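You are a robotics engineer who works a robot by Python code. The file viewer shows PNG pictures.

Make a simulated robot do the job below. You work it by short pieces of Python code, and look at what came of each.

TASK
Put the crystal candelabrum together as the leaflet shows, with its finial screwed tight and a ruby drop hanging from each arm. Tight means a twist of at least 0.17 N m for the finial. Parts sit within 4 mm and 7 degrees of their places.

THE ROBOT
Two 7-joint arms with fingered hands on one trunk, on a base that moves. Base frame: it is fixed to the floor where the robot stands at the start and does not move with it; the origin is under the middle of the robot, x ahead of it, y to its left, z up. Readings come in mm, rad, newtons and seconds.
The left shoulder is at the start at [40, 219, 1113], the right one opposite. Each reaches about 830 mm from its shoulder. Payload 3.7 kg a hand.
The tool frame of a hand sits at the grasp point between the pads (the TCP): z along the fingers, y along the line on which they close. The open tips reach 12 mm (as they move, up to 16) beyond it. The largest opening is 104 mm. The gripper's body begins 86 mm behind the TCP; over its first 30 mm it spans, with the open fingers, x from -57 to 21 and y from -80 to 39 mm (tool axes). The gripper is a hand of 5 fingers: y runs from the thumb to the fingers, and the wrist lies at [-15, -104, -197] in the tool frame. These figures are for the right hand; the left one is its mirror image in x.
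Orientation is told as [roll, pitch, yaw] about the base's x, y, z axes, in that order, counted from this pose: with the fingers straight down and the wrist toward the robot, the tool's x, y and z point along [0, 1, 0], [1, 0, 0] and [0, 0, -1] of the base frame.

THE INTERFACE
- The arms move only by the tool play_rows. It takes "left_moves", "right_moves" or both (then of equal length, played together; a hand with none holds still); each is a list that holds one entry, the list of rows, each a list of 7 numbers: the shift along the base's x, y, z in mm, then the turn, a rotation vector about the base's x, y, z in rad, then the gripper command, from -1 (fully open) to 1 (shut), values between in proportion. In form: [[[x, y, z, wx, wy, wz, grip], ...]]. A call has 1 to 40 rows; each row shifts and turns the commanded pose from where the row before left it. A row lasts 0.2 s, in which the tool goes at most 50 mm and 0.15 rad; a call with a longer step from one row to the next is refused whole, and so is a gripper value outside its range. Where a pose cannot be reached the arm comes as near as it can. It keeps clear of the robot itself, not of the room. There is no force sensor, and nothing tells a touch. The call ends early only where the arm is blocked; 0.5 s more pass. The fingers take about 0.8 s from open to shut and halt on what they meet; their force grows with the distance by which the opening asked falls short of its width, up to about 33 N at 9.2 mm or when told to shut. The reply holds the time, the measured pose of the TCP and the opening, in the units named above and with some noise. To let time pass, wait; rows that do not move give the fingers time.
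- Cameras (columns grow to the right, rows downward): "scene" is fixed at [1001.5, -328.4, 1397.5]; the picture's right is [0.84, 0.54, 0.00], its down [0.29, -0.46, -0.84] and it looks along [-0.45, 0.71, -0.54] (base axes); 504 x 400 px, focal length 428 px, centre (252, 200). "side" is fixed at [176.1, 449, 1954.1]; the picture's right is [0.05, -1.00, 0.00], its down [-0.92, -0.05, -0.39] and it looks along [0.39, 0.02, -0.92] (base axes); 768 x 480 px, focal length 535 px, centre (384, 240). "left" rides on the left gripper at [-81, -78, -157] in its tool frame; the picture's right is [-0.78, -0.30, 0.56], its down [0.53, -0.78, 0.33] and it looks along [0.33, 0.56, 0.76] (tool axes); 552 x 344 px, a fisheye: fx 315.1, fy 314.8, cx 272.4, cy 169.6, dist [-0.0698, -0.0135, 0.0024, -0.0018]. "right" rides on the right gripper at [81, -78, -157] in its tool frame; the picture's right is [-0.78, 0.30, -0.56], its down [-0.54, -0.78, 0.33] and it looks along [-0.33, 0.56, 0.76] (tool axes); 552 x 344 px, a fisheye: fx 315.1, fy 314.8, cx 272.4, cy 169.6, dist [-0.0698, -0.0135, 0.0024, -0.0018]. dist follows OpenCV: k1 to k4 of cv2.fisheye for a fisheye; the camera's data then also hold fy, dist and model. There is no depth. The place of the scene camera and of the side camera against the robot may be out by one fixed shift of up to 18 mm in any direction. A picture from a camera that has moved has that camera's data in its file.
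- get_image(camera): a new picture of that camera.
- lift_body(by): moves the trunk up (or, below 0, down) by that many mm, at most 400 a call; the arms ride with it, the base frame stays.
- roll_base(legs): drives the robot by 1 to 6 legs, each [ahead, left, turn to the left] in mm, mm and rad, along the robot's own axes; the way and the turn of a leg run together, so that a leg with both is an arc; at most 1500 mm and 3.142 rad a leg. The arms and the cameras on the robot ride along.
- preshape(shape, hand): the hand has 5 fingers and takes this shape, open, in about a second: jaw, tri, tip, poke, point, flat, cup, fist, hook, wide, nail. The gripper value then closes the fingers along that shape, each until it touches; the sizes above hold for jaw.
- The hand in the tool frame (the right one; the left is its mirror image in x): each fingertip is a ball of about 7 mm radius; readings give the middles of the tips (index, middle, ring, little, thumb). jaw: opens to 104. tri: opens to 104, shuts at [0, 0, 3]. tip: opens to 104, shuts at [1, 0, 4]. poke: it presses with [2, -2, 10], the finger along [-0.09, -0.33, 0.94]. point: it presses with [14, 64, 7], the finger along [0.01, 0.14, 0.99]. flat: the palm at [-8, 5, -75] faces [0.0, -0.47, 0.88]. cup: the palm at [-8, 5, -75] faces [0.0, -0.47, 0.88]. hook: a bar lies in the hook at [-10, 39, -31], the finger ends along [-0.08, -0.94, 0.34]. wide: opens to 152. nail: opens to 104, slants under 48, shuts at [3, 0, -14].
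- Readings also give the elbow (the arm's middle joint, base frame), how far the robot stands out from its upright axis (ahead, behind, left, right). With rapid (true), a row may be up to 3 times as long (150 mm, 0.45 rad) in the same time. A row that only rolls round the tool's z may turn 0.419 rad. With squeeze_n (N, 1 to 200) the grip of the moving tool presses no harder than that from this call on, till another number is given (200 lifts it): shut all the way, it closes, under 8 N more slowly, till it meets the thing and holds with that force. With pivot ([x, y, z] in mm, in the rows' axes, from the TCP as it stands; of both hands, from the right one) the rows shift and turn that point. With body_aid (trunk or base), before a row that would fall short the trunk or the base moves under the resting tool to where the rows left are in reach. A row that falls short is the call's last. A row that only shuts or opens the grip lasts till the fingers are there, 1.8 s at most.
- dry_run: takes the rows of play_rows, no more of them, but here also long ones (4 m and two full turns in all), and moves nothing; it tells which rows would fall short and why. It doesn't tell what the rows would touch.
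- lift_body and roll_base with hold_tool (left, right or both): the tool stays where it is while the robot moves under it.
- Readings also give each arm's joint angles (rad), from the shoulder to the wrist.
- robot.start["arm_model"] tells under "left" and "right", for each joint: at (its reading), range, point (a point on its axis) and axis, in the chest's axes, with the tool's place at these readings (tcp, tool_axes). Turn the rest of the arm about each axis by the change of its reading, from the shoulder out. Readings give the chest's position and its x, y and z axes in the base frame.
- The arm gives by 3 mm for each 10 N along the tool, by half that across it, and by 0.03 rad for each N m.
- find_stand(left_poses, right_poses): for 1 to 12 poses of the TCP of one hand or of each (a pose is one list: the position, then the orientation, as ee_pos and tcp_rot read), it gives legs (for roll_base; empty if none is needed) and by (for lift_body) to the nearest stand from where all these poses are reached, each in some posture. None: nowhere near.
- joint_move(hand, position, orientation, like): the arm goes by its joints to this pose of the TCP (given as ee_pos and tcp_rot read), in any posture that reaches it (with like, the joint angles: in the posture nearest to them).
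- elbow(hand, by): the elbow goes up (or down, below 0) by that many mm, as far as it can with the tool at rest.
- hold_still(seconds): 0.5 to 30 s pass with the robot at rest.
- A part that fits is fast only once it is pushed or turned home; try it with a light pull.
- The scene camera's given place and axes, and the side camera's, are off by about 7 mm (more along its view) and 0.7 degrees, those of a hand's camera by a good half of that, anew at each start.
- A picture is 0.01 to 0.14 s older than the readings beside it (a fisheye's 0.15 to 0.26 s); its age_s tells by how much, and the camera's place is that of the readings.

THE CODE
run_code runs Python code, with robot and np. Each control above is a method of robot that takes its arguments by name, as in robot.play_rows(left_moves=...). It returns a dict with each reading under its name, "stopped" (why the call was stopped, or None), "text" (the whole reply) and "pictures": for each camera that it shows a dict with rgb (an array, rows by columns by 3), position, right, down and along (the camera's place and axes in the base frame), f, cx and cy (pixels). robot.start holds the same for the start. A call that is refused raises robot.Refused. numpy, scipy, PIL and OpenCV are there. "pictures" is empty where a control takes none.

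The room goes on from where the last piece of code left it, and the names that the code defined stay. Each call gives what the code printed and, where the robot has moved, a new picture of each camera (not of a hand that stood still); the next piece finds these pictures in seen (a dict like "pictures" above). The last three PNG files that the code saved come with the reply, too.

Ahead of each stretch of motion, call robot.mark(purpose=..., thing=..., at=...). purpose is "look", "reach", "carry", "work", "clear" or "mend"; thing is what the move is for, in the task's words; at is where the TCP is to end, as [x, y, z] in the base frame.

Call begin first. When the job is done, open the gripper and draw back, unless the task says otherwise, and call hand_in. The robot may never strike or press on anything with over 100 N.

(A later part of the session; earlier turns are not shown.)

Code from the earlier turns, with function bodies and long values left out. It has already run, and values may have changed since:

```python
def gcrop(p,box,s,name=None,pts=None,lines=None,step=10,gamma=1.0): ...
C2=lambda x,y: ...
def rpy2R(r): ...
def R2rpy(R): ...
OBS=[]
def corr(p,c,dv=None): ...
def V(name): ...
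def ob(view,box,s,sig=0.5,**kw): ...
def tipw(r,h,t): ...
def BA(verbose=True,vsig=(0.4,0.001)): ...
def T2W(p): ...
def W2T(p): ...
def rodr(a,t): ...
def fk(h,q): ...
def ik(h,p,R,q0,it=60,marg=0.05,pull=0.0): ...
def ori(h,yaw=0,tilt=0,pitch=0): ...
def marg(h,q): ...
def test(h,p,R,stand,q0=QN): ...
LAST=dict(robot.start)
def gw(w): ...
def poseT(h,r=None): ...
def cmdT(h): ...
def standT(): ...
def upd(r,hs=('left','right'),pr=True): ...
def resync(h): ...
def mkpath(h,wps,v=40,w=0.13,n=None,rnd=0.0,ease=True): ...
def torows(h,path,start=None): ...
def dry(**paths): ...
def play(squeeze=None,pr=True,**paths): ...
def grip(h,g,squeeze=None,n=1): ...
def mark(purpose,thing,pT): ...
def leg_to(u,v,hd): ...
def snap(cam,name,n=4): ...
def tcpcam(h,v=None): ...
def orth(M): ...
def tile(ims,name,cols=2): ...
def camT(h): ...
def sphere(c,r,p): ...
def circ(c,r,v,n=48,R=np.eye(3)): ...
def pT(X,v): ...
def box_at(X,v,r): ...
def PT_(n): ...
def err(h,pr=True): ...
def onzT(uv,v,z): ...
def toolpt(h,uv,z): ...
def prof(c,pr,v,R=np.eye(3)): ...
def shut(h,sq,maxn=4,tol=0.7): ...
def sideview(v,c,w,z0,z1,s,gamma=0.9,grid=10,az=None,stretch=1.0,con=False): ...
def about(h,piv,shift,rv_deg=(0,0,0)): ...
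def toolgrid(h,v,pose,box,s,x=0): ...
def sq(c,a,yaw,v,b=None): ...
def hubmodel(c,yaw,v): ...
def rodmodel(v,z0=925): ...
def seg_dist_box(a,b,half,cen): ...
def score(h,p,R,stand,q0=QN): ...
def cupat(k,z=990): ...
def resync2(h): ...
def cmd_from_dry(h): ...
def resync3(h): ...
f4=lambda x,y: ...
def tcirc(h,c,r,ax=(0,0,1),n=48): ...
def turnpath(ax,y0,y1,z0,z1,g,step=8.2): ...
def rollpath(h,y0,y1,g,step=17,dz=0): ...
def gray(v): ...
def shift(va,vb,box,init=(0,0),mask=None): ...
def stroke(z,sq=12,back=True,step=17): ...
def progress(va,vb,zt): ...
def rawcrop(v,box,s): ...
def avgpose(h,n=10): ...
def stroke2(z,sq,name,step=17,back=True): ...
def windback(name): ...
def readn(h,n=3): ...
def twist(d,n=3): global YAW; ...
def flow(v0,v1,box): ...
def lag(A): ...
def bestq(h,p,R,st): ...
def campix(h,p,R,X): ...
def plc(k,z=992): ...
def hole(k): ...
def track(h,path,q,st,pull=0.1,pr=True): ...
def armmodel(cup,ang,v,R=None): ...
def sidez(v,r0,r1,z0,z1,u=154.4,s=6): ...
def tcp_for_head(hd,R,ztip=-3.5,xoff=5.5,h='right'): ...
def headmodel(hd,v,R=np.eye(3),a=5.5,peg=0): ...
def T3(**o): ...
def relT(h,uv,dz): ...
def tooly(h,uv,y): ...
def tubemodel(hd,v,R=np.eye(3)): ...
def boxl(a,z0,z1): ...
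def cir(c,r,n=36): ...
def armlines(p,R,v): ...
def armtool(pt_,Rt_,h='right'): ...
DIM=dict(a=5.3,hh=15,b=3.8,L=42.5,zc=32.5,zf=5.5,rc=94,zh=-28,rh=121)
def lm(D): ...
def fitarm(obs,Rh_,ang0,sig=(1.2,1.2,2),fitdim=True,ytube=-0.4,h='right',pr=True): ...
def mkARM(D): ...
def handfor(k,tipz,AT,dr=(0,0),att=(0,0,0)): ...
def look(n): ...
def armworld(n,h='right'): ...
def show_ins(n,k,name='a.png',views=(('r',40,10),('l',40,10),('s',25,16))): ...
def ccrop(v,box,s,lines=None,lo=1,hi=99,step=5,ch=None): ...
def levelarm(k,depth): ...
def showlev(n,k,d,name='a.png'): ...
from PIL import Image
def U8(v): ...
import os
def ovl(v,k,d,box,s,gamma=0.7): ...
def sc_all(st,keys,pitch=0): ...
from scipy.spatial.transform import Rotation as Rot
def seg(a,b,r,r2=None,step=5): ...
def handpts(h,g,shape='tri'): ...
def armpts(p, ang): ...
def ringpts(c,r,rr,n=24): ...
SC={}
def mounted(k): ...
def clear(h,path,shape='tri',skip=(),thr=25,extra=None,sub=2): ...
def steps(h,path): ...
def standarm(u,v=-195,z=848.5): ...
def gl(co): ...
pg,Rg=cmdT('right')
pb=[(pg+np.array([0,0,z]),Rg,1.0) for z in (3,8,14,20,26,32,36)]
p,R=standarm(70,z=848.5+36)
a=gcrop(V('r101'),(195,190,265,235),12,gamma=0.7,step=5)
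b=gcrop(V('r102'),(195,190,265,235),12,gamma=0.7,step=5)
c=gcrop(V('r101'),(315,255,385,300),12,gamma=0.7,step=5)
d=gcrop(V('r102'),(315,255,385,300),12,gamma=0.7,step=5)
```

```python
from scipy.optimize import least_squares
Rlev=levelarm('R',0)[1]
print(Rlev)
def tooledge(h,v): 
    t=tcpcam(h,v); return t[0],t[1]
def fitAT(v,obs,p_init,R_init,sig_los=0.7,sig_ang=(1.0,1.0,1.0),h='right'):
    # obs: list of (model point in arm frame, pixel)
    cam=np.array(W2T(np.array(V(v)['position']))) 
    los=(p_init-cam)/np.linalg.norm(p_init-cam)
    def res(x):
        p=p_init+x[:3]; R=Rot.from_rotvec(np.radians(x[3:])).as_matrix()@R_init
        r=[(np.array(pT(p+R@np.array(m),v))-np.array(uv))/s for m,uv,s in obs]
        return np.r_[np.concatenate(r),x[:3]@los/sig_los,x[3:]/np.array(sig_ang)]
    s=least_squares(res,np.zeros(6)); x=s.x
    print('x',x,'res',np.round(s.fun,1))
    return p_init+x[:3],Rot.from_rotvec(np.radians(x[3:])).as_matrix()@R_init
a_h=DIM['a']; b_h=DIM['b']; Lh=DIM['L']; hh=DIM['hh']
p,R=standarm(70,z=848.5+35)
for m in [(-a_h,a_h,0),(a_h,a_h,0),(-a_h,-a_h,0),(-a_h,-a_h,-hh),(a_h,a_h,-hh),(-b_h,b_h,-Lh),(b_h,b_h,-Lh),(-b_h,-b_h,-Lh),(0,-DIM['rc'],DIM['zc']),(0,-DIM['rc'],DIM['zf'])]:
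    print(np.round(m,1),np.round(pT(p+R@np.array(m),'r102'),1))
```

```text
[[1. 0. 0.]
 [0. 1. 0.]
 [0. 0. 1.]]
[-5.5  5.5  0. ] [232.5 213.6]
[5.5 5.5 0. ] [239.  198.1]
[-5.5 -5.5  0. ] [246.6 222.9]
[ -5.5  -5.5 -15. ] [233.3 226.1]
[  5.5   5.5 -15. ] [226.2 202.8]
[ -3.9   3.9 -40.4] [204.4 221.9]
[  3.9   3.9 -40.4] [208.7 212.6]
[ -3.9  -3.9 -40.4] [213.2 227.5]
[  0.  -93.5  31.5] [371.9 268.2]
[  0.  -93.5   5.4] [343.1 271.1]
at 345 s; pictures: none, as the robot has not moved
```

```python
obs=[((-a_h,a_h,0),(233.3,211.9),0.6),((a_h,a_h,0),(239.7,196.3),0.6),((-a_h,-a_h,0),(247,220.7),0.7),((-a_h,-a_h,-hh),(233.5,224.4),0.6),((a_h,a_h,-hh),(226,201.3),0.7),
((-b_h,b_h,-Lh),(202.0,221.0),0.4),((b_h,b_h,-Lh),(207,211.3),0.6),((-b_h,-b_h,-Lh),(210.7,226.5),0.6),((0,-DIM['rc'],DIM['zc']),(370,266.5),0.8),((0,-DIM['rc'],DIM['zf']),(341.3,269.5),0.8)]
pA,RA=fitAT('r102',obs,p,R,sig_ang=(2,1.5,1.5))
tp,tR=tooledge('right','r102')
AT3=[tR.T@(pA-tp),tR.T@RA]
print(pA,AT3, 'tip',pA+RA@np.array([0,0,-Lh]))
print(handfor('R',0,AT3))
print(handfor('R',0,AT3,att=(-2,0,0)))
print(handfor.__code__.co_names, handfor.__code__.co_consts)
```

```text
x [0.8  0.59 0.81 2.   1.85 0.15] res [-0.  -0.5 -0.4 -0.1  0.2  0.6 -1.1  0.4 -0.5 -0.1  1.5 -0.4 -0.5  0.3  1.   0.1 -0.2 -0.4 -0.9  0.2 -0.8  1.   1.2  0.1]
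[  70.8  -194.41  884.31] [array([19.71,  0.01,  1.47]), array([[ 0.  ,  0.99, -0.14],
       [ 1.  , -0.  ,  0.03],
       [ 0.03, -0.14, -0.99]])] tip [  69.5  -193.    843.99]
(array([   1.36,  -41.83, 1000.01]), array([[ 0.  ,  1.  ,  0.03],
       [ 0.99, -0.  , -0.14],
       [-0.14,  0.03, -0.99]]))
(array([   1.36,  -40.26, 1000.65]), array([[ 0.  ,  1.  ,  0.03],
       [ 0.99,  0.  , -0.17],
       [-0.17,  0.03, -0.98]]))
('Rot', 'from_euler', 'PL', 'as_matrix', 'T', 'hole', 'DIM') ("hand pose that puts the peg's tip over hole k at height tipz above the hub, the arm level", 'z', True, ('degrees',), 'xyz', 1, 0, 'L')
at 345 s; pictures: none, as the robot has not moved
```

```python
hub=np.array([2.3,1.5,955.5])
ATT=(-1.7,0.4,0)
ph,Rh=handfor('R',4,AT3,att=ATT); ph=ph+np.array([0,-3.5,0])
print(ph,Rh)
def loadpts(AT_):
    A=np.r_[armpts(np.zeros(3),-90),seg((0,0,-15),(0,0,-36),4.5)]
    return np.c_[A[:,:3]@AT_[1].T+AT_[0],A[:,3]]
SC.pop('arm3',None)
p0_,Rg=cmdT('right')
wr=[(np.array([64,-202,945.]),Rg,1.0),(np.array([18,-110,1010.]),Rh,1.0),(ph+np.array([0,-20,3]),Rh,1.0),(ph,Rh,1.0)]
pb=mkpath('right',wr,v=20,rnd=0.8)
print(steps('right',pb)); clear('right',pb,extra=loadpts(AT3)); dry(right=pb)
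mark('carry','arm',ph)
play(right=pb)
look(103); err('right')
def inhand(v,AT_,h='right'):
    tp,tR=tooledge(h,v); return tp+tR@AT_[0],tR@AT_[1]
pA,RA=inhand('r103',AT3)
a=gcrop(V('r103'),(130,130,290,270),9,lines=armlines(pA,RA,'r103')+hubmodel(hub,0,'r103'),gamma=0.7); a.save('a103.png')
```

```text
[   2.48  -44.   1004.56] [[ 0.    1.    0.02]
 [ 0.99  0.   -0.17]
 [-0.17  0.02 -0.99]]
(19.2, 0.01)
right 15 rows; close: {'finial': (14.3, 'load', 15), 'crystal': (1.3, 'load', 15), 'hub': (4.0, 'load', 15)}
t=349.0 right T [   3.2  -43.7 1004.4] d [ 0.72  0.3  -0.16] drot [-0.11  0.05 -0.01] w 0.0 q [ 1.36  0.44 -1.19  1.92  0.77 -1.87  1.14] elb [-163. -297. 1098.] chest 1157.9
right cam-based TCP [   2.86  -44.35 1005.12] err [ 0.38 -0.35  0.56] [-0.16  0.16  0.02]
at 349 s; pictures: scene, right, side, a103.png
```

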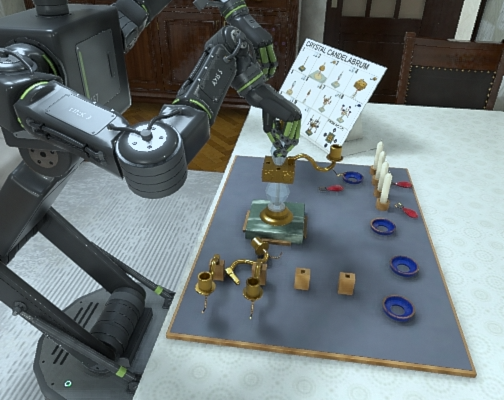

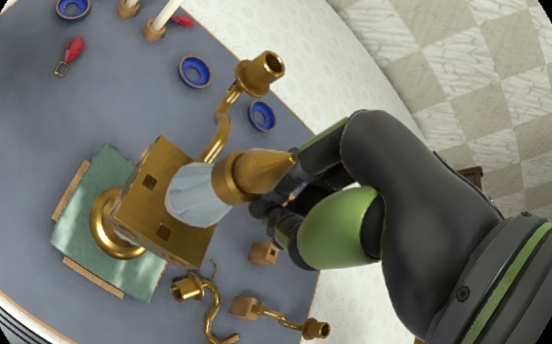

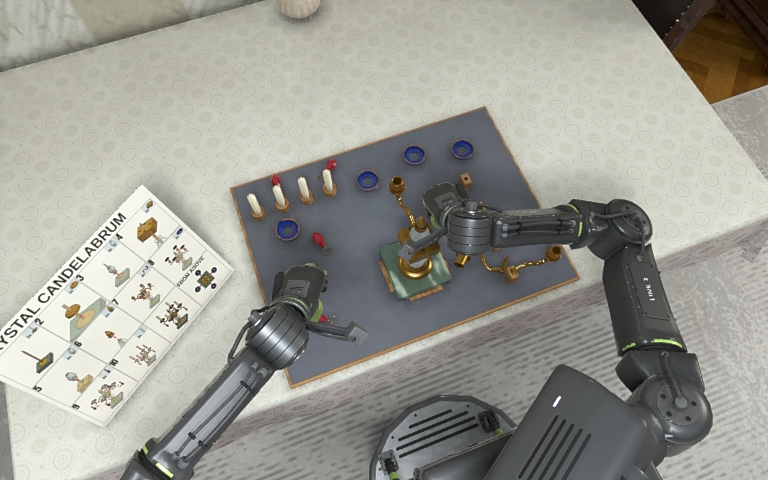

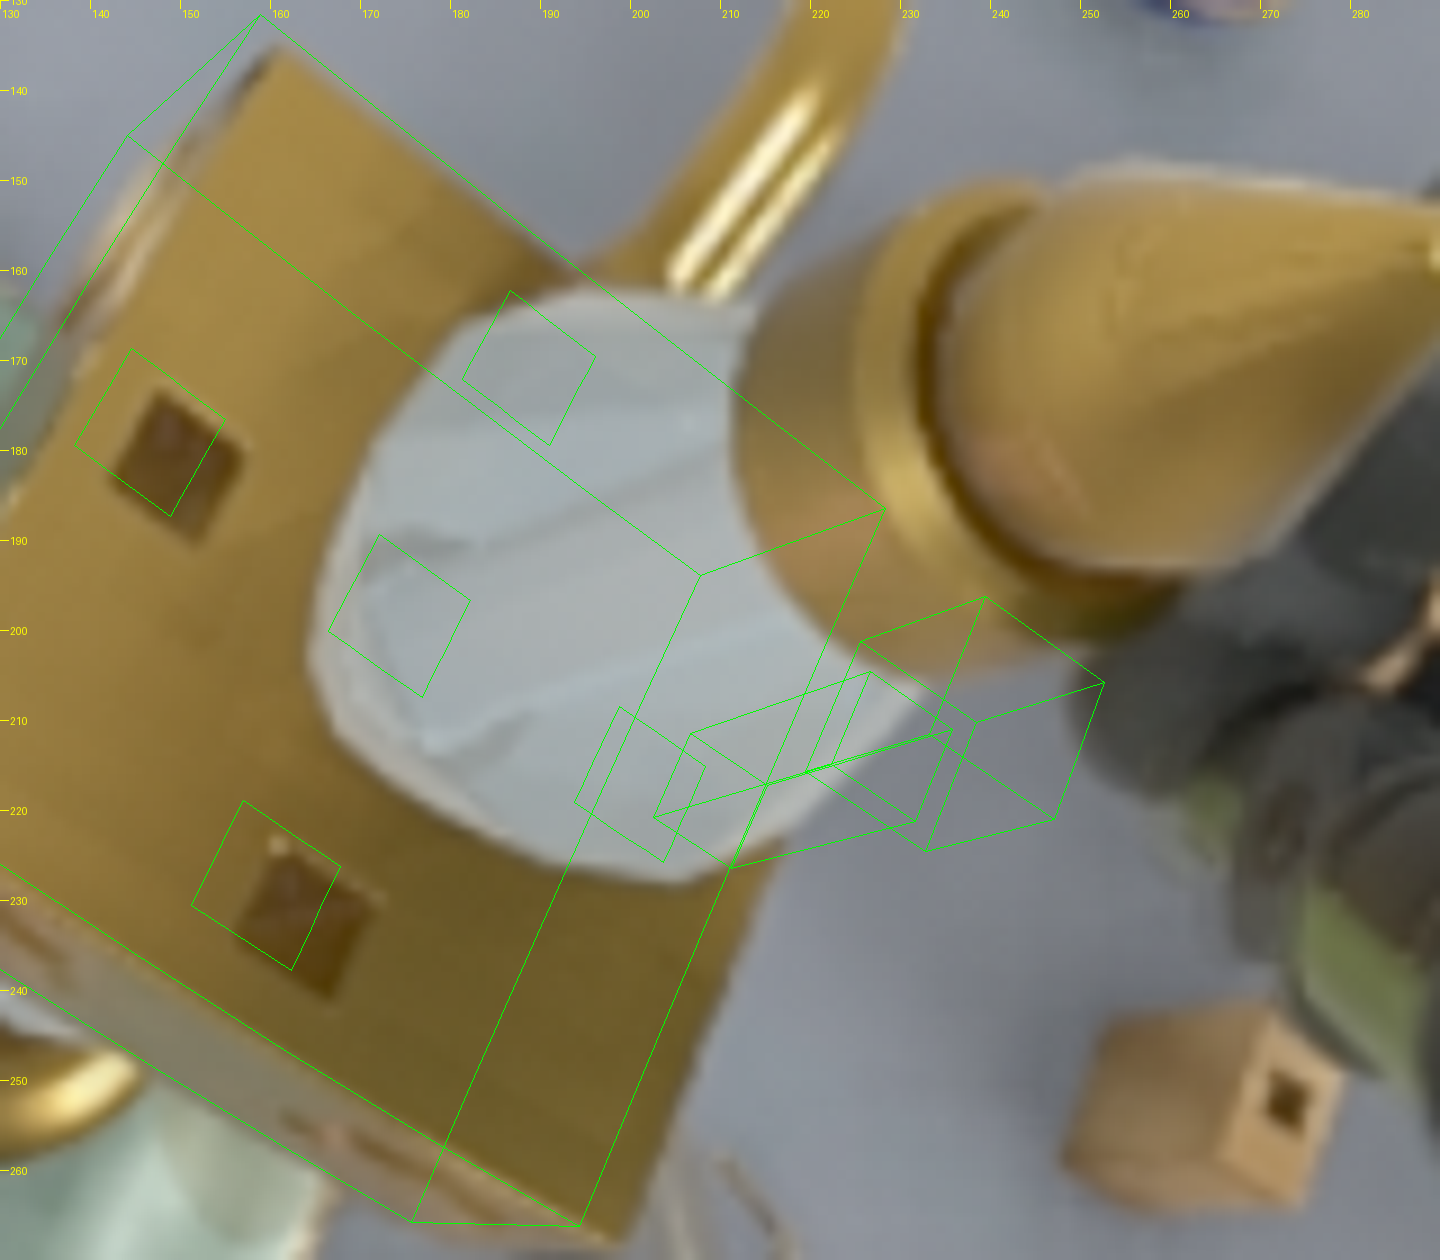

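```python
a=gcrop(V('r103'),(155,245,285,344),8,gamma=0.8)
b=gcrop(V('s103'),(190,225,290,315),8,gamma=0.8)
c=gcrop(V('d103'),(435,225,555,305),8,gamma=0.8)
d=gcrop(V('l103'),(400,0,552,100),7,gamma=0.8)
tile([a,b,c,d],'b103.png',2)
```

```text
at 349 s; pictures: none, as the robot has not moved
```

```python
print([ (f,os.path.getmtime(f)) for f in os.listdir('.') if f.endswith('103.png')])
Image.open('b103.png').save('c103.png')
```

```text
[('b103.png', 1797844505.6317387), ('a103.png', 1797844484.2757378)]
at 349 s; pictures: none, as the robot has not moved
```

View /workdir/runs/start0/b103.png

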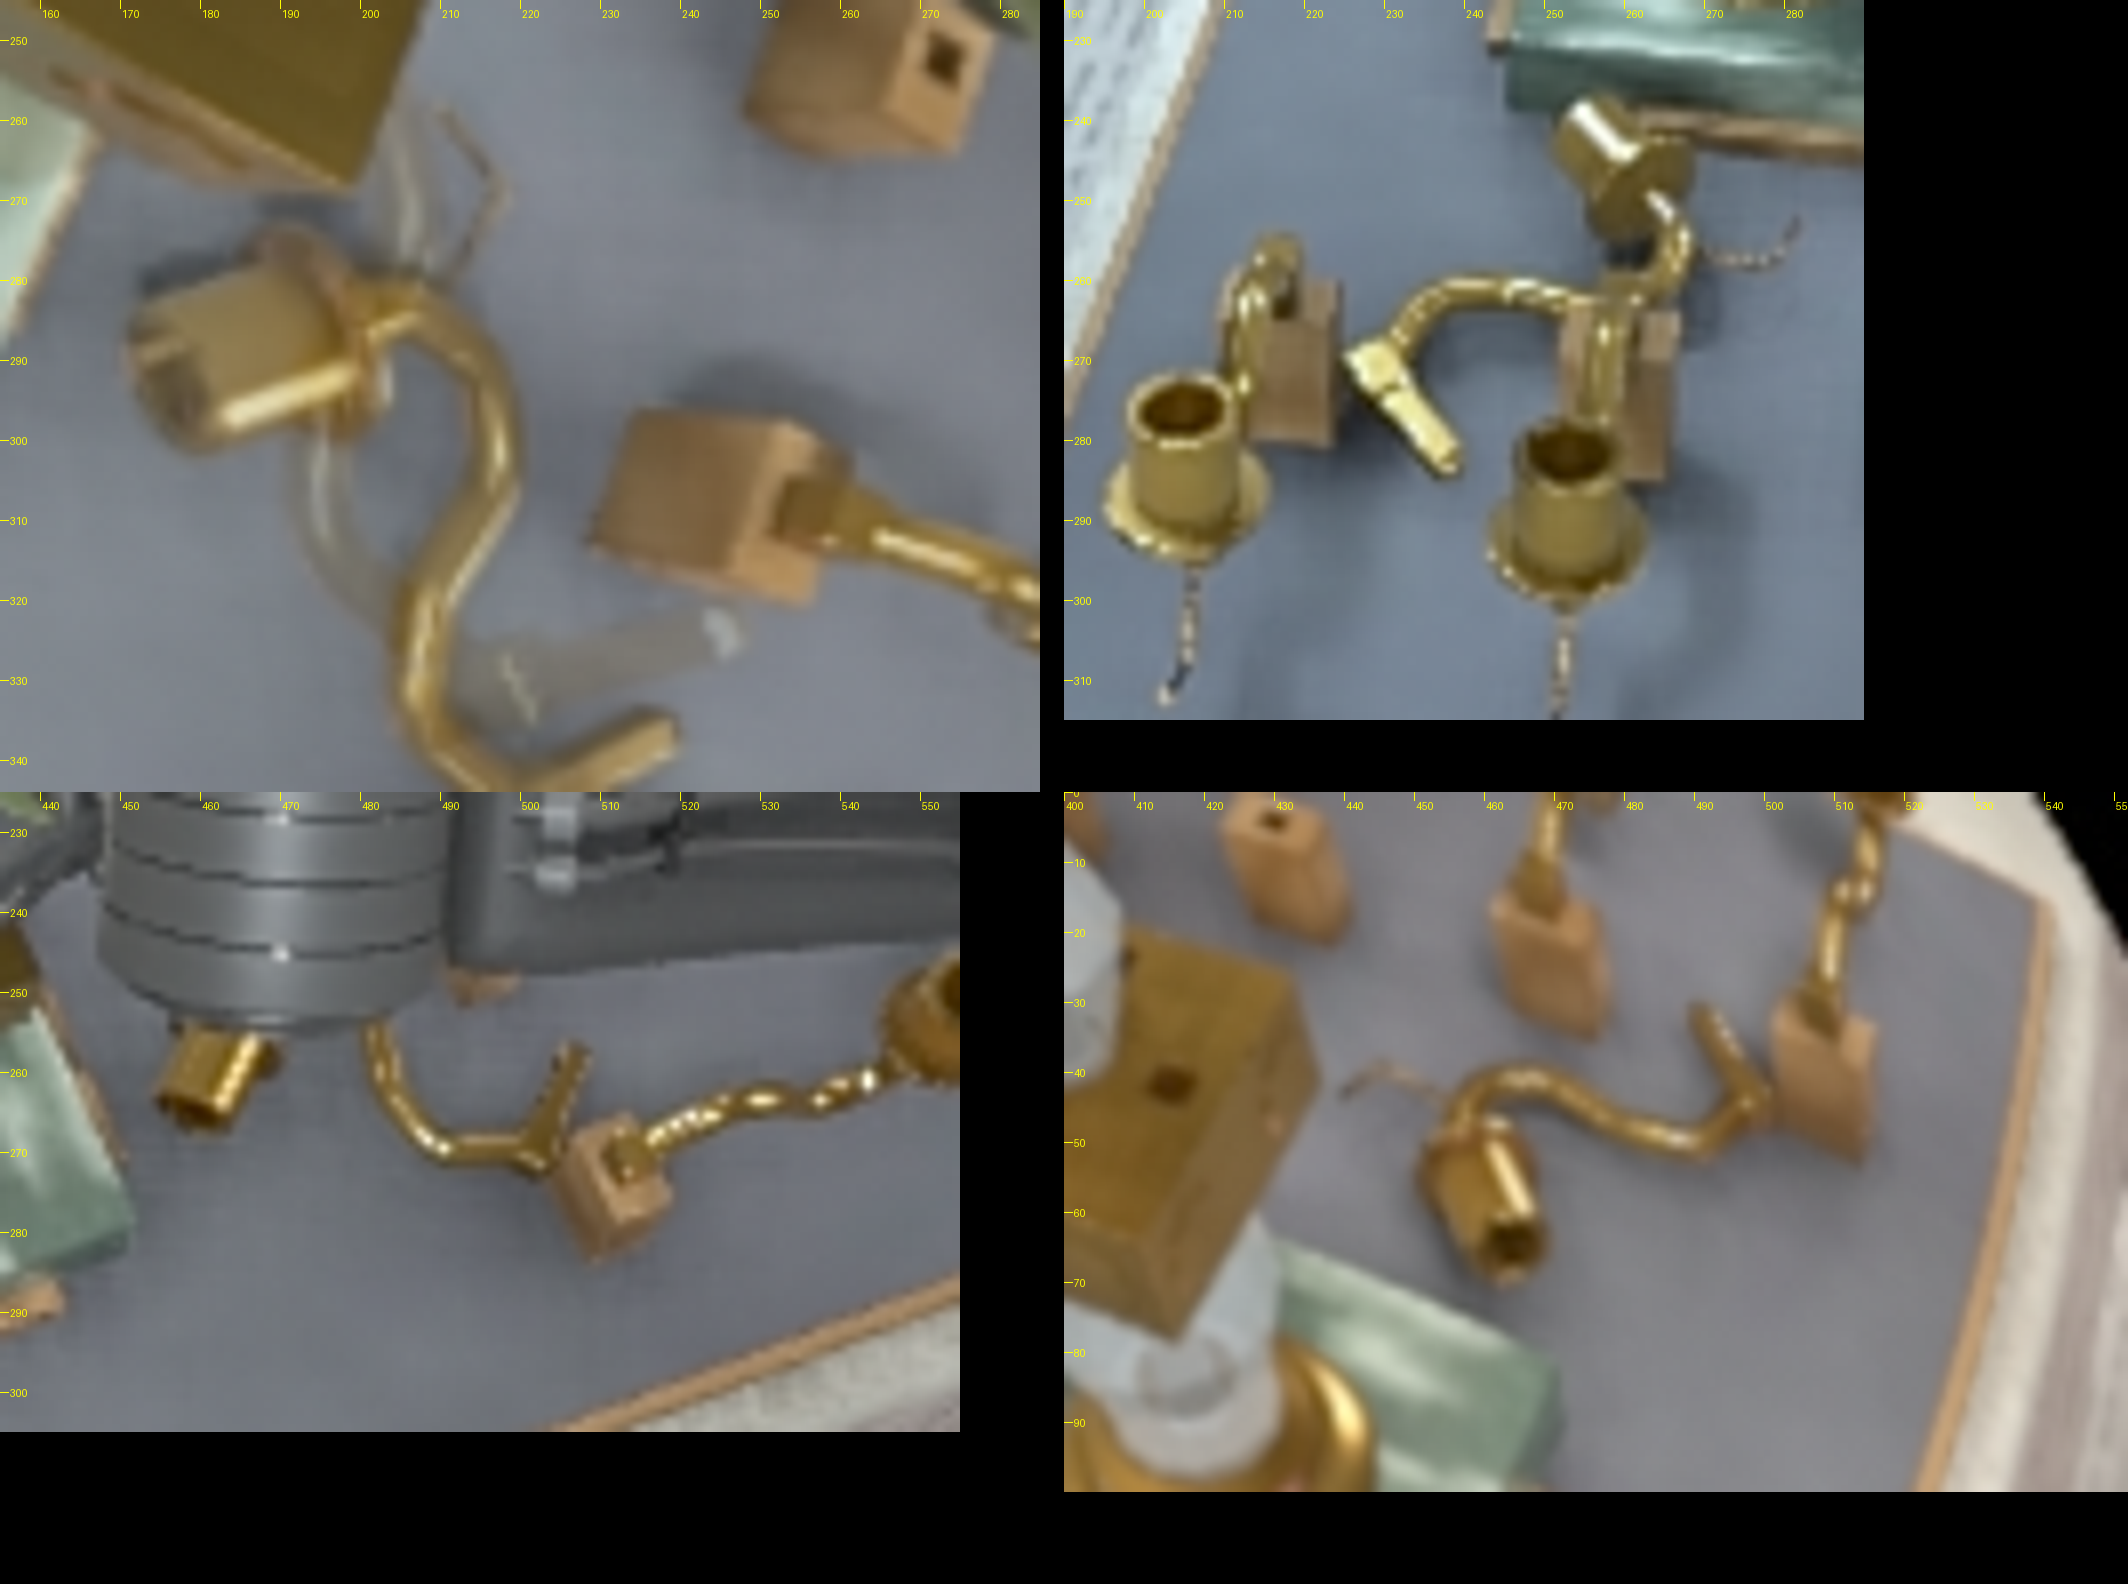

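```python
look(104)
a=gcrop(V('r104'),(160,250,260,344),9,gamma=0.8,step=5)
b=gcrop(V('s104'),(215,230,290,295),12,gamma=0.8,step=5)
c=gcrop(V('d104'),(445,240,520,285),12,gamma=0.8,step=5)
d=gcrop(V('l104'),(432,22,507,77),12,gamma=0.8,step=5)
tile([a,b,c,d],'a104.png',2)
```

```text
at 349 s; pictures: a104.png
```

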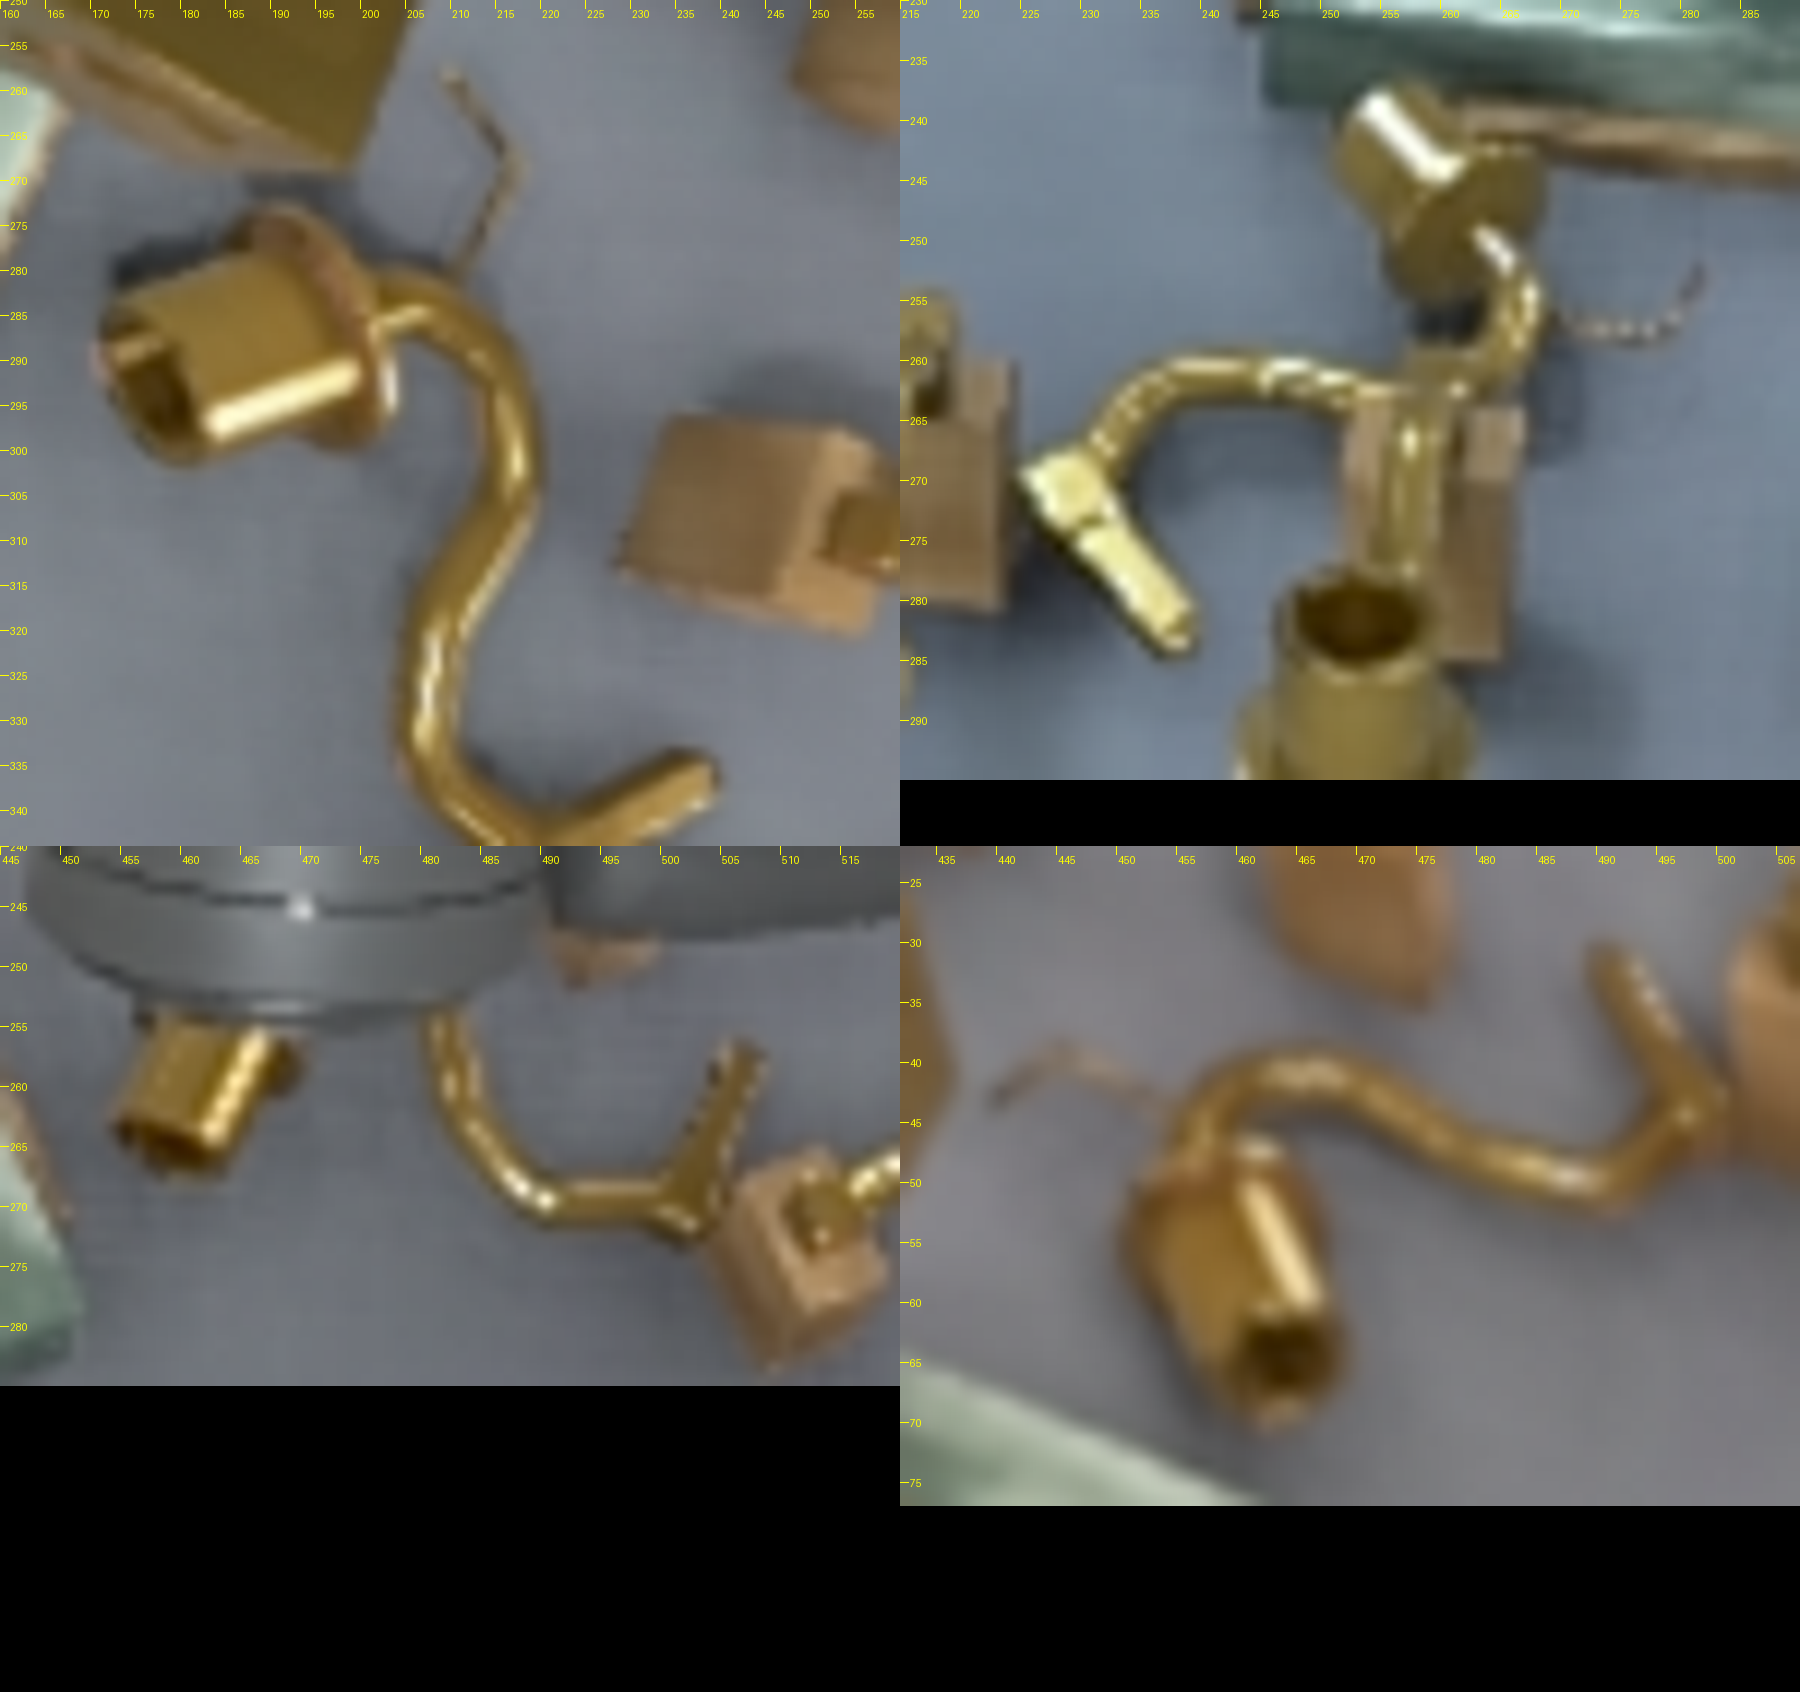

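View /workdir/runs/start0/a104.png

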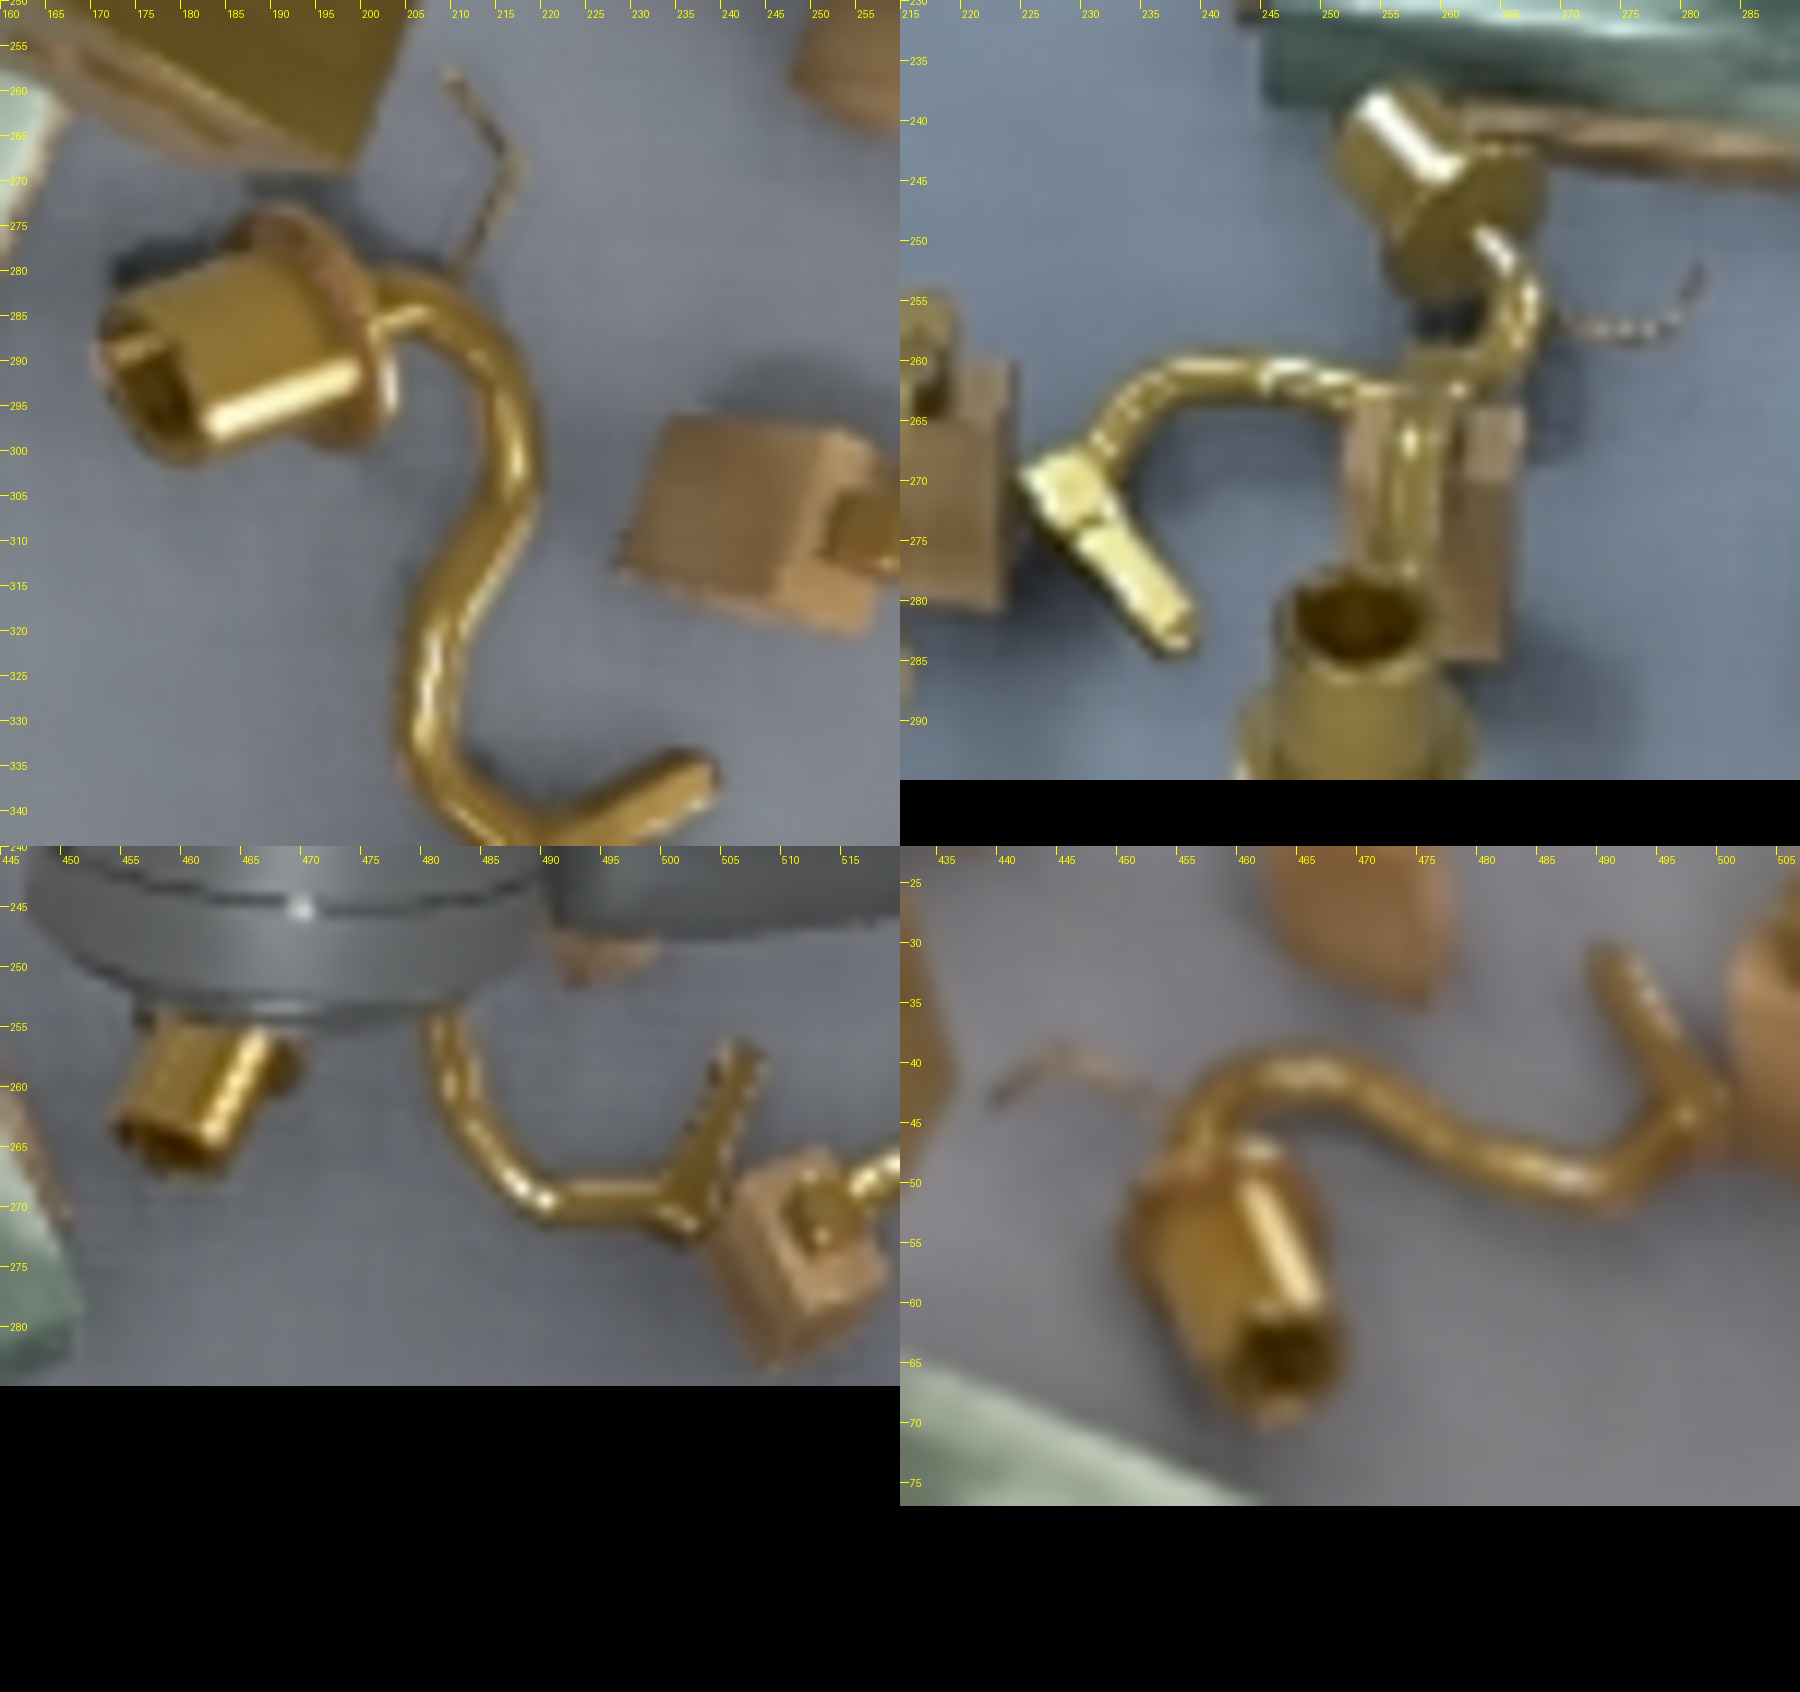

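```python
MP={'cup':np.array([0,-DIM['rc'],DIM['zc']]),'fl':np.array([0,-DIM['rc'],DIM['zf']]),'ht':np.array([0,-DIM['rh'],DIM['zh']]),'hb':np.array([0,-105,-38.]),'tip':np.array([0,0,-Lh]),'head':np.zeros(3)}
ob={'cup':{'r':(177.3,292.8),'s':(254.8,241.3),'d':(459,264.5),'l':(464,64.3)},'fl':{'r':(195.3,286.3),'s':(262,248)},
'ht':{'r':(209.7,258),'s':(281.8,252.3),'l':(439.5,43)},'hb':{'r':(217.3,269),'s':(278,257.6),'l':(445.7,39)},
'tip':{'r':(237.5,336.3),'s':(237.7,283),'d':(507,257),'l':(490.3,31)},'head':{'s':(226.8,269),'d':(501.5,271.8),'l':(499,45.5)}}
for k,o in ob.items(): print(k,T3(**{c+'104':uv for c,uv in o.items()}))
def fitpose(ob,n,p_init,R_init,sig={'r':0.7,'l':0.8,'s':0.5,'d':0.7},pr=True):
    def res(x):
        p=p_init+x[:3]; R=Rot.from_rotvec(np.radians(x[3:])).as_matrix()@R_init
        return np.concatenate([(np.array(pT(p+R@MP[k],c+str(n)))-np.array(uv))/sig[c] for k,o in ob.items() for c,uv in o.items()])
    s=least_squares(res,np.zeros(6),loss='soft_l1'); x=s.x
    if pr: print('res',np.round(s.fun,1))
    return p_init+x[:3],Rot.from_rotvec(np.radians(x[3:])).as_matrix()@R_init
za=np.array([-0.85,0.5,0]); za/=np.linalg.norm(za); ra=np.array([za[1],-za[0],0])
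Ri=np.c_[np.cross(-ra,za),-ra,za]
pL,RL=fitpose(ob,104,np.array([-75,-180,795.]),Ri)
print(pL,RL); print({k:np.round(pL+RL@m,1) for k,m in MP.items()})
# hub in r103/r104
H={'N':(163.7,232.6),'L':(149.6,181.9)}
for z in (955.5,957.5,959.5):
    a_,b_=onzT(H['N'],'r103',z),onzT(H['L'],'r103',z); print(z,a_,b_,np.linalg.norm(a_-b_),24*2**.5)
```

```text
cup (array([-35.5, -94.5, 811.1]), [[-1.4, -0.9], [0.3, -0.1], [0.7, 0.2], [0.0, -0.5]])
fl (array([ -17.8, -115.4,  811.1]), [[0.0, -0.0], [-0.0, 0.0]])
ht (array([  25. , -120.1,  808.6]), [[-0.3, -0.5], [-0.0, 0.0], [0.3, -0.2]])
hb (array([  18.3, -136.6,  806.9]), [[-0.4, -1.1], [-0.1, 0.0], [0.5, -0.3]])
tip (array([ -53.7, -210.9,  795.7]), [[-0.5, -1.5], [0.2, -0.3], [0.6, 0.3], [0.5, -0.1]])
head (array([ -81.5, -179.8,  799.7]), [[0.2, 0.1], [-0.4, -0.1], [0.6, -0.1]])
res [-0.6 -0.1 -0.  -0.6  1.8  0.2  0.5 -1.6 -2.  -0.4 -0.2  0.3 -0.5 -0.7 -0.1 -0.6  0.3 -0.2  0.7 -2.7  1.3  1.2 -0.1 -1.1 -0.7 -1.4 -0.5 -1.1  1.1  0.7  1.1 -0.1 -0.8  1.2  0.9 -0.3  1.4 -0.9]
[ -82.27 -181.84  800.11] [[ 0.   -0.73 -0.69]
 [ 0.14 -0.68  0.72]
 [-0.99 -0.1   0.1 ]]
{'cup': array([-36. , -95.5, 812.3]), 'fl': array([ -18.1, -114.3,  809.7]), 'ht': array([  24.9, -119.8,  809.1]), 'hb': array([  20.1, -137.7,  806.6]), 'tip': array([ -54.5, -210.9,  796.1]), 'head': array([ -82.3, -181.8,  800.1])}
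955.5 [-22.6   -2.29 955.5 ] [  1.29  22.46 955.5 ] 34.40071932293057 33.941125496954285
957.5 [-23.2   -1.62 957.5 ] [  0.44  22.87 957.5 ] 34.037657613372794 33.941125496954285
959.5 [-23.8   -0.94 959.5 ] [ -0.4   23.28 959.5 ] 33.674595903814996 33.941125496954285
at 349 s; pictures: none, as the robot has not moved
```

```python
def cupgrip_side(pA,RA,tau,gz=20.5):
    za=RA[:,2]; ra=-RA[:,1]; ta=RA[:,0]; t=np.radians(tau)
    z=ta*np.cos(t)-za*np.sin(t); x=za*np.cos(t)+ta*np.sin(t)
    G=pA+RA@np.array([0,-DIM['rc'],gz])
    return G-3.5*z,np.c_[x,ra,z]
pLz=pL+np.array([0,0,-2.])
pR_,RR_=levelarm('R',0)
for tau in (30,40,50):
    pk=cupgrip_side(pLz,RL,tau); pc=cupgrip_side(pR_,RR_,tau)
    print(tau,np.round(pk[0],1),np.linalg.det(pk[1]),np.round(pc[0],1))
    for st in [(-491,38.4,1158,0),(-491,38.4,1230,0),(-550,38,1160,0),(-491,200,1160,0),(-491,200,1230,0)]:
        s1=score('right',*pk,st); s2=score('right',*pc,st)
        print('  ',st,round(float(s1[0]),2),s1[1],round(float(s2[0]),2),s2[1])
```

```text
30 [ -29.7 -102.6  812.4] 1.0000000000000004 [  -0.7 -116.  1018.1]
   (-491, 38.4, 1158, 0) 0.39 [ 0.44  0.68 -0.82  2.13  0.26 -1.19  0.16] 0.15 [ 0.34 -0.25 -0.5   2.16 -1.13 -1.73  1.77]
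   (-491, 38.4, 1230, 0) 0.55 [ 0.3   0.62 -0.81  1.96  0.13 -1.    0.13] 0.14 [ 0.16 -0.2  -0.5   2.09 -1.13 -1.57  1.97]
   (-550, 38, 1160, 0) 0.6 [ 0.57  0.61 -0.83  1.91  0.34 -1.11  0.08] 0.18 [ 0.47 -0.22 -0.43  1.95 -1.03 -1.68  1.86]
   (-491, 200, 1160, 0) 0.46 [ 0.19  1.12 -0.52  2.06  0.64 -0.76 -0.04] 0.17 [ 0.31  0.01 -0.05  2.34 -0.67 -1.62  1.59]
   (-491, 200, 1230, 0) 0.61 [ 0.11  1.   -0.56  1.9   0.52 -0.63 -0.09] 0.25 [ 0.1   0.   -0.04  2.26 -0.69 -1.39  1.75]
40 [ -30.  -102.2  812.1] 1.0 [  -0.4 -116.  1018.6]
   (-491, 38.4, 1158, 0) 0.37 [ 0.38  0.61 -0.86  2.15 -0.   -1.25  0.13] 0.08 [ 0.44 -0.32 -0.44  2.11 -1.13 -1.86  1.59]
   (-491, 38.4, 1230, 0) 0.54 [ 0.24  0.56 -0.84  1.97 -0.15 -1.04  0.14] 0.16 [ 0.26 -0.24 -0.46  2.06 -1.07 -1.73  1.79]
   (-550, 38, 1160, 0) 0.57 [ 0.51  0.56 -0.86  1.94  0.09 -1.16  0.09] 0.15 [ 0.58 -0.25 -0.39  1.89 -0.98 -1.84  1.71]
   (-491, 200, 1160, 0) 0.39 [ 0.13  1.08 -0.55  2.12  0.3  -0.8   0.09] 0.18 [ 0.44  0.02 -0.05  2.29 -0.67 -1.83  1.44]
   (-491, 200, 1230, 0) 0.56 [ 0.05  0.95 -0.56  1.95  0.15 -0.66  0.07] 0.27 [ 0.23  0.02 -0.05  2.24 -0.66 -1.62  1.59]
50 [ -30.3 -101.8  811.7] 1.0000000000000002 [   0.1 -116.  1019. ]
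   (-491, 38.4, 1158, 0) 0.38 [ 0.3   0.54 -0.88  2.14 -0.27 -1.27  0.07] 0.02 [ 0.54 -0.38 -0.36  2.03 -1.15 -1.97  1.42]
   (-491, 38.4, 1230, 0) 0.57 [ 0.19  0.5  -0.87  1.94 -0.41 -1.05  0.15] 0.1 [ 0.36 -0.3  -0.4   2.01 -1.06 -1.87  1.62]
   (-550, 38, 1160, 0) 0.57 [ 0.45  0.5  -0.89  1.95 -0.17 -1.18  0.06] 0.07 [ 0.67 -0.33 -0.3   1.81 -1.02 -1.92  1.55]
   (-491, 200, 1160, 0) 0.36 [ 0.08  1.03 -0.58  2.15 -0.02 -0.85  0.17] 0.13 [ 0.57 -0.13  0.04  2.2  -0.82 -1.88  1.17]
   (-491, 200, 1230, 0) 0.55 [-0.01  0.88 -0.57  1.97 -0.19 -0.7   0.18] 0.19 [ 0.36  0.03 -0.06  2.18 -0.66 -1.82  1.46]
at 349 s; pictures: none, as the robot has not moved
```

```python
Q={}
Q['pick']=cupgrip_side(pLz,RL,35); Q['R']=cupgrip_side(pR_,RR_,35)
for psi in (30,50):
    Q['a2_%d'%psi]=(np.array([-13,-288,871.]),ori('right',psi)); Q['N_%d'%psi]=(np.array([-116,1.5,1010.]),ori('right',psi-90))
for psi in (-70,-20,0):
    Q['a1_%d'%psi]=(np.array([-98,-288,871.]),ori('right',psi)); Q['L_%d'%psi]=(np.array([2,119,1010.]),ori('right',psi+180))
for st in [(-490,200,1160,0),(-490,200,1225,0),(-490,280,1225,0),(-450,250,1225,0),(-420,250,1225,0),(-400,300,1225,0),(-450,350,1225,-10),(-450,300,1160,0),(-380,250,1225,0)]:
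    print(st,{k:round(float(score('right',p,R,st)[0]),2) for k,(p,R) in Q.items()})
```

```text
(-490, 200, 1160, 0) {'pick': 0.42, 'R': 0.19, 'a2_30': 0.88, 'N_30': 0.1, 'a2_50': 0.64, 'N_50': 0.11, 'a1_-70': 0.22, 'L_-70': 0.35, 'a1_-20': 0.49, 'L_-20': 0.02, 'a1_0': 0.6, 'L_0': 0.02}
(-490, 200, 1225, 0) {'pick': 0.57, 'R': 0.25, 'a2_30': 0.97, 'N_30': 0.09, 'a2_50': 0.71, 'N_50': 0.07, 'a1_-70': 0.3, 'L_-70': 0.41, 'a1_-20': 0.58, 'L_-20': 0.02, 'a1_0': 0.68, 'L_0': 0.02}
(-490, 280, 1225, 0) {'pick': 0.69, 'R': 0.28, 'a2_30': 0.81, 'N_30': 0.05, 'a2_50': 0.52, 'N_50': 0.06, 'a1_-70': 0.53, 'L_-70': 0.34, 'a1_-20': 0.73, 'L_-20': 0.02, 'a1_0': 0.82, 'L_0': 0.02}
(-450, 250, 1225, 0) {'pick': 0.52, 'R': 0.12, 'a2_30': 0.94, 'N_30': 0.03, 'a2_50': 0.66, 'N_50': -0.19, 'a1_-70': 0.46, 'L_-70': 0.41, 'a1_-20': 0.62, 'L_-20': 0.07, 'a1_0': 0.68, 'L_0': 0.02}
(-420, 250, 1225, 0) {'pick': 0.45, 'R': 0.02, 'a2_30': 0.99, 'N_30': -0.19, 'a2_50': 0.71, 'N_50': -0.4, 'a1_-70': 0.45, 'L_-70': 0.45, 'a1_-20': 0.56, 'L_-20': 0.11, 'a1_0': 0.63, 'L_0': 0.03}
(-400, 300, 1225, 0) {'pick': 0.44, 'R': -0.02, 'a2_30': 0.87, 'N_30': -0.38, 'a2_50': 0.6, 'N_50': -0.56, 'a1_-70': 0.54, 'L_-70': 0.42, 'a1_-20': 0.61, 'L_-20': 0.1, 'a1_0': 0.64, 'L_0': 0.04}
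(-450, 350, 1225, -10) {'pick': 0.84, 'R': 0.36, 'a2_30': 0.1, 'N_30': 0.06, 'a2_50': -0.41, 'N_50': 0.09, 'a1_-70': 0.64, 'L_-70': 0.27, 'a1_-20': 1.08, 'L_-20': 0.02, 'a1_0': 1.1, 'L_0': 0.02}
(-450, 300, 1160, 0) {'pick': 0.47, 'R': 0.11, 'a2_30': 0.75, 'N_30': 0.02, 'a2_50': 0.47, 'N_50': -0.14, 'a1_-70': 0.44, 'L_-70': 0.29, 'a1_-20': 0.72, 'L_-20': 0.02, 'a1_0': 0.74, 'L_0': 0.02}
(-380, 250, 1225, 0) {'pick': 0.36, 'R': -0.36, 'a2_30': 0.82, 'N_30': -0.45, 'a2_50': 0.75, 'N_50': -0.68, 'a1_-70': 0.38, 'L_-70': 0.48, 'a1_-20': 0.49, 'L_-20': 0.15, 'a1_0': 0.55, 'L_0': 0.08}
at 349 s; pictures: none, as the robot has not moved
```

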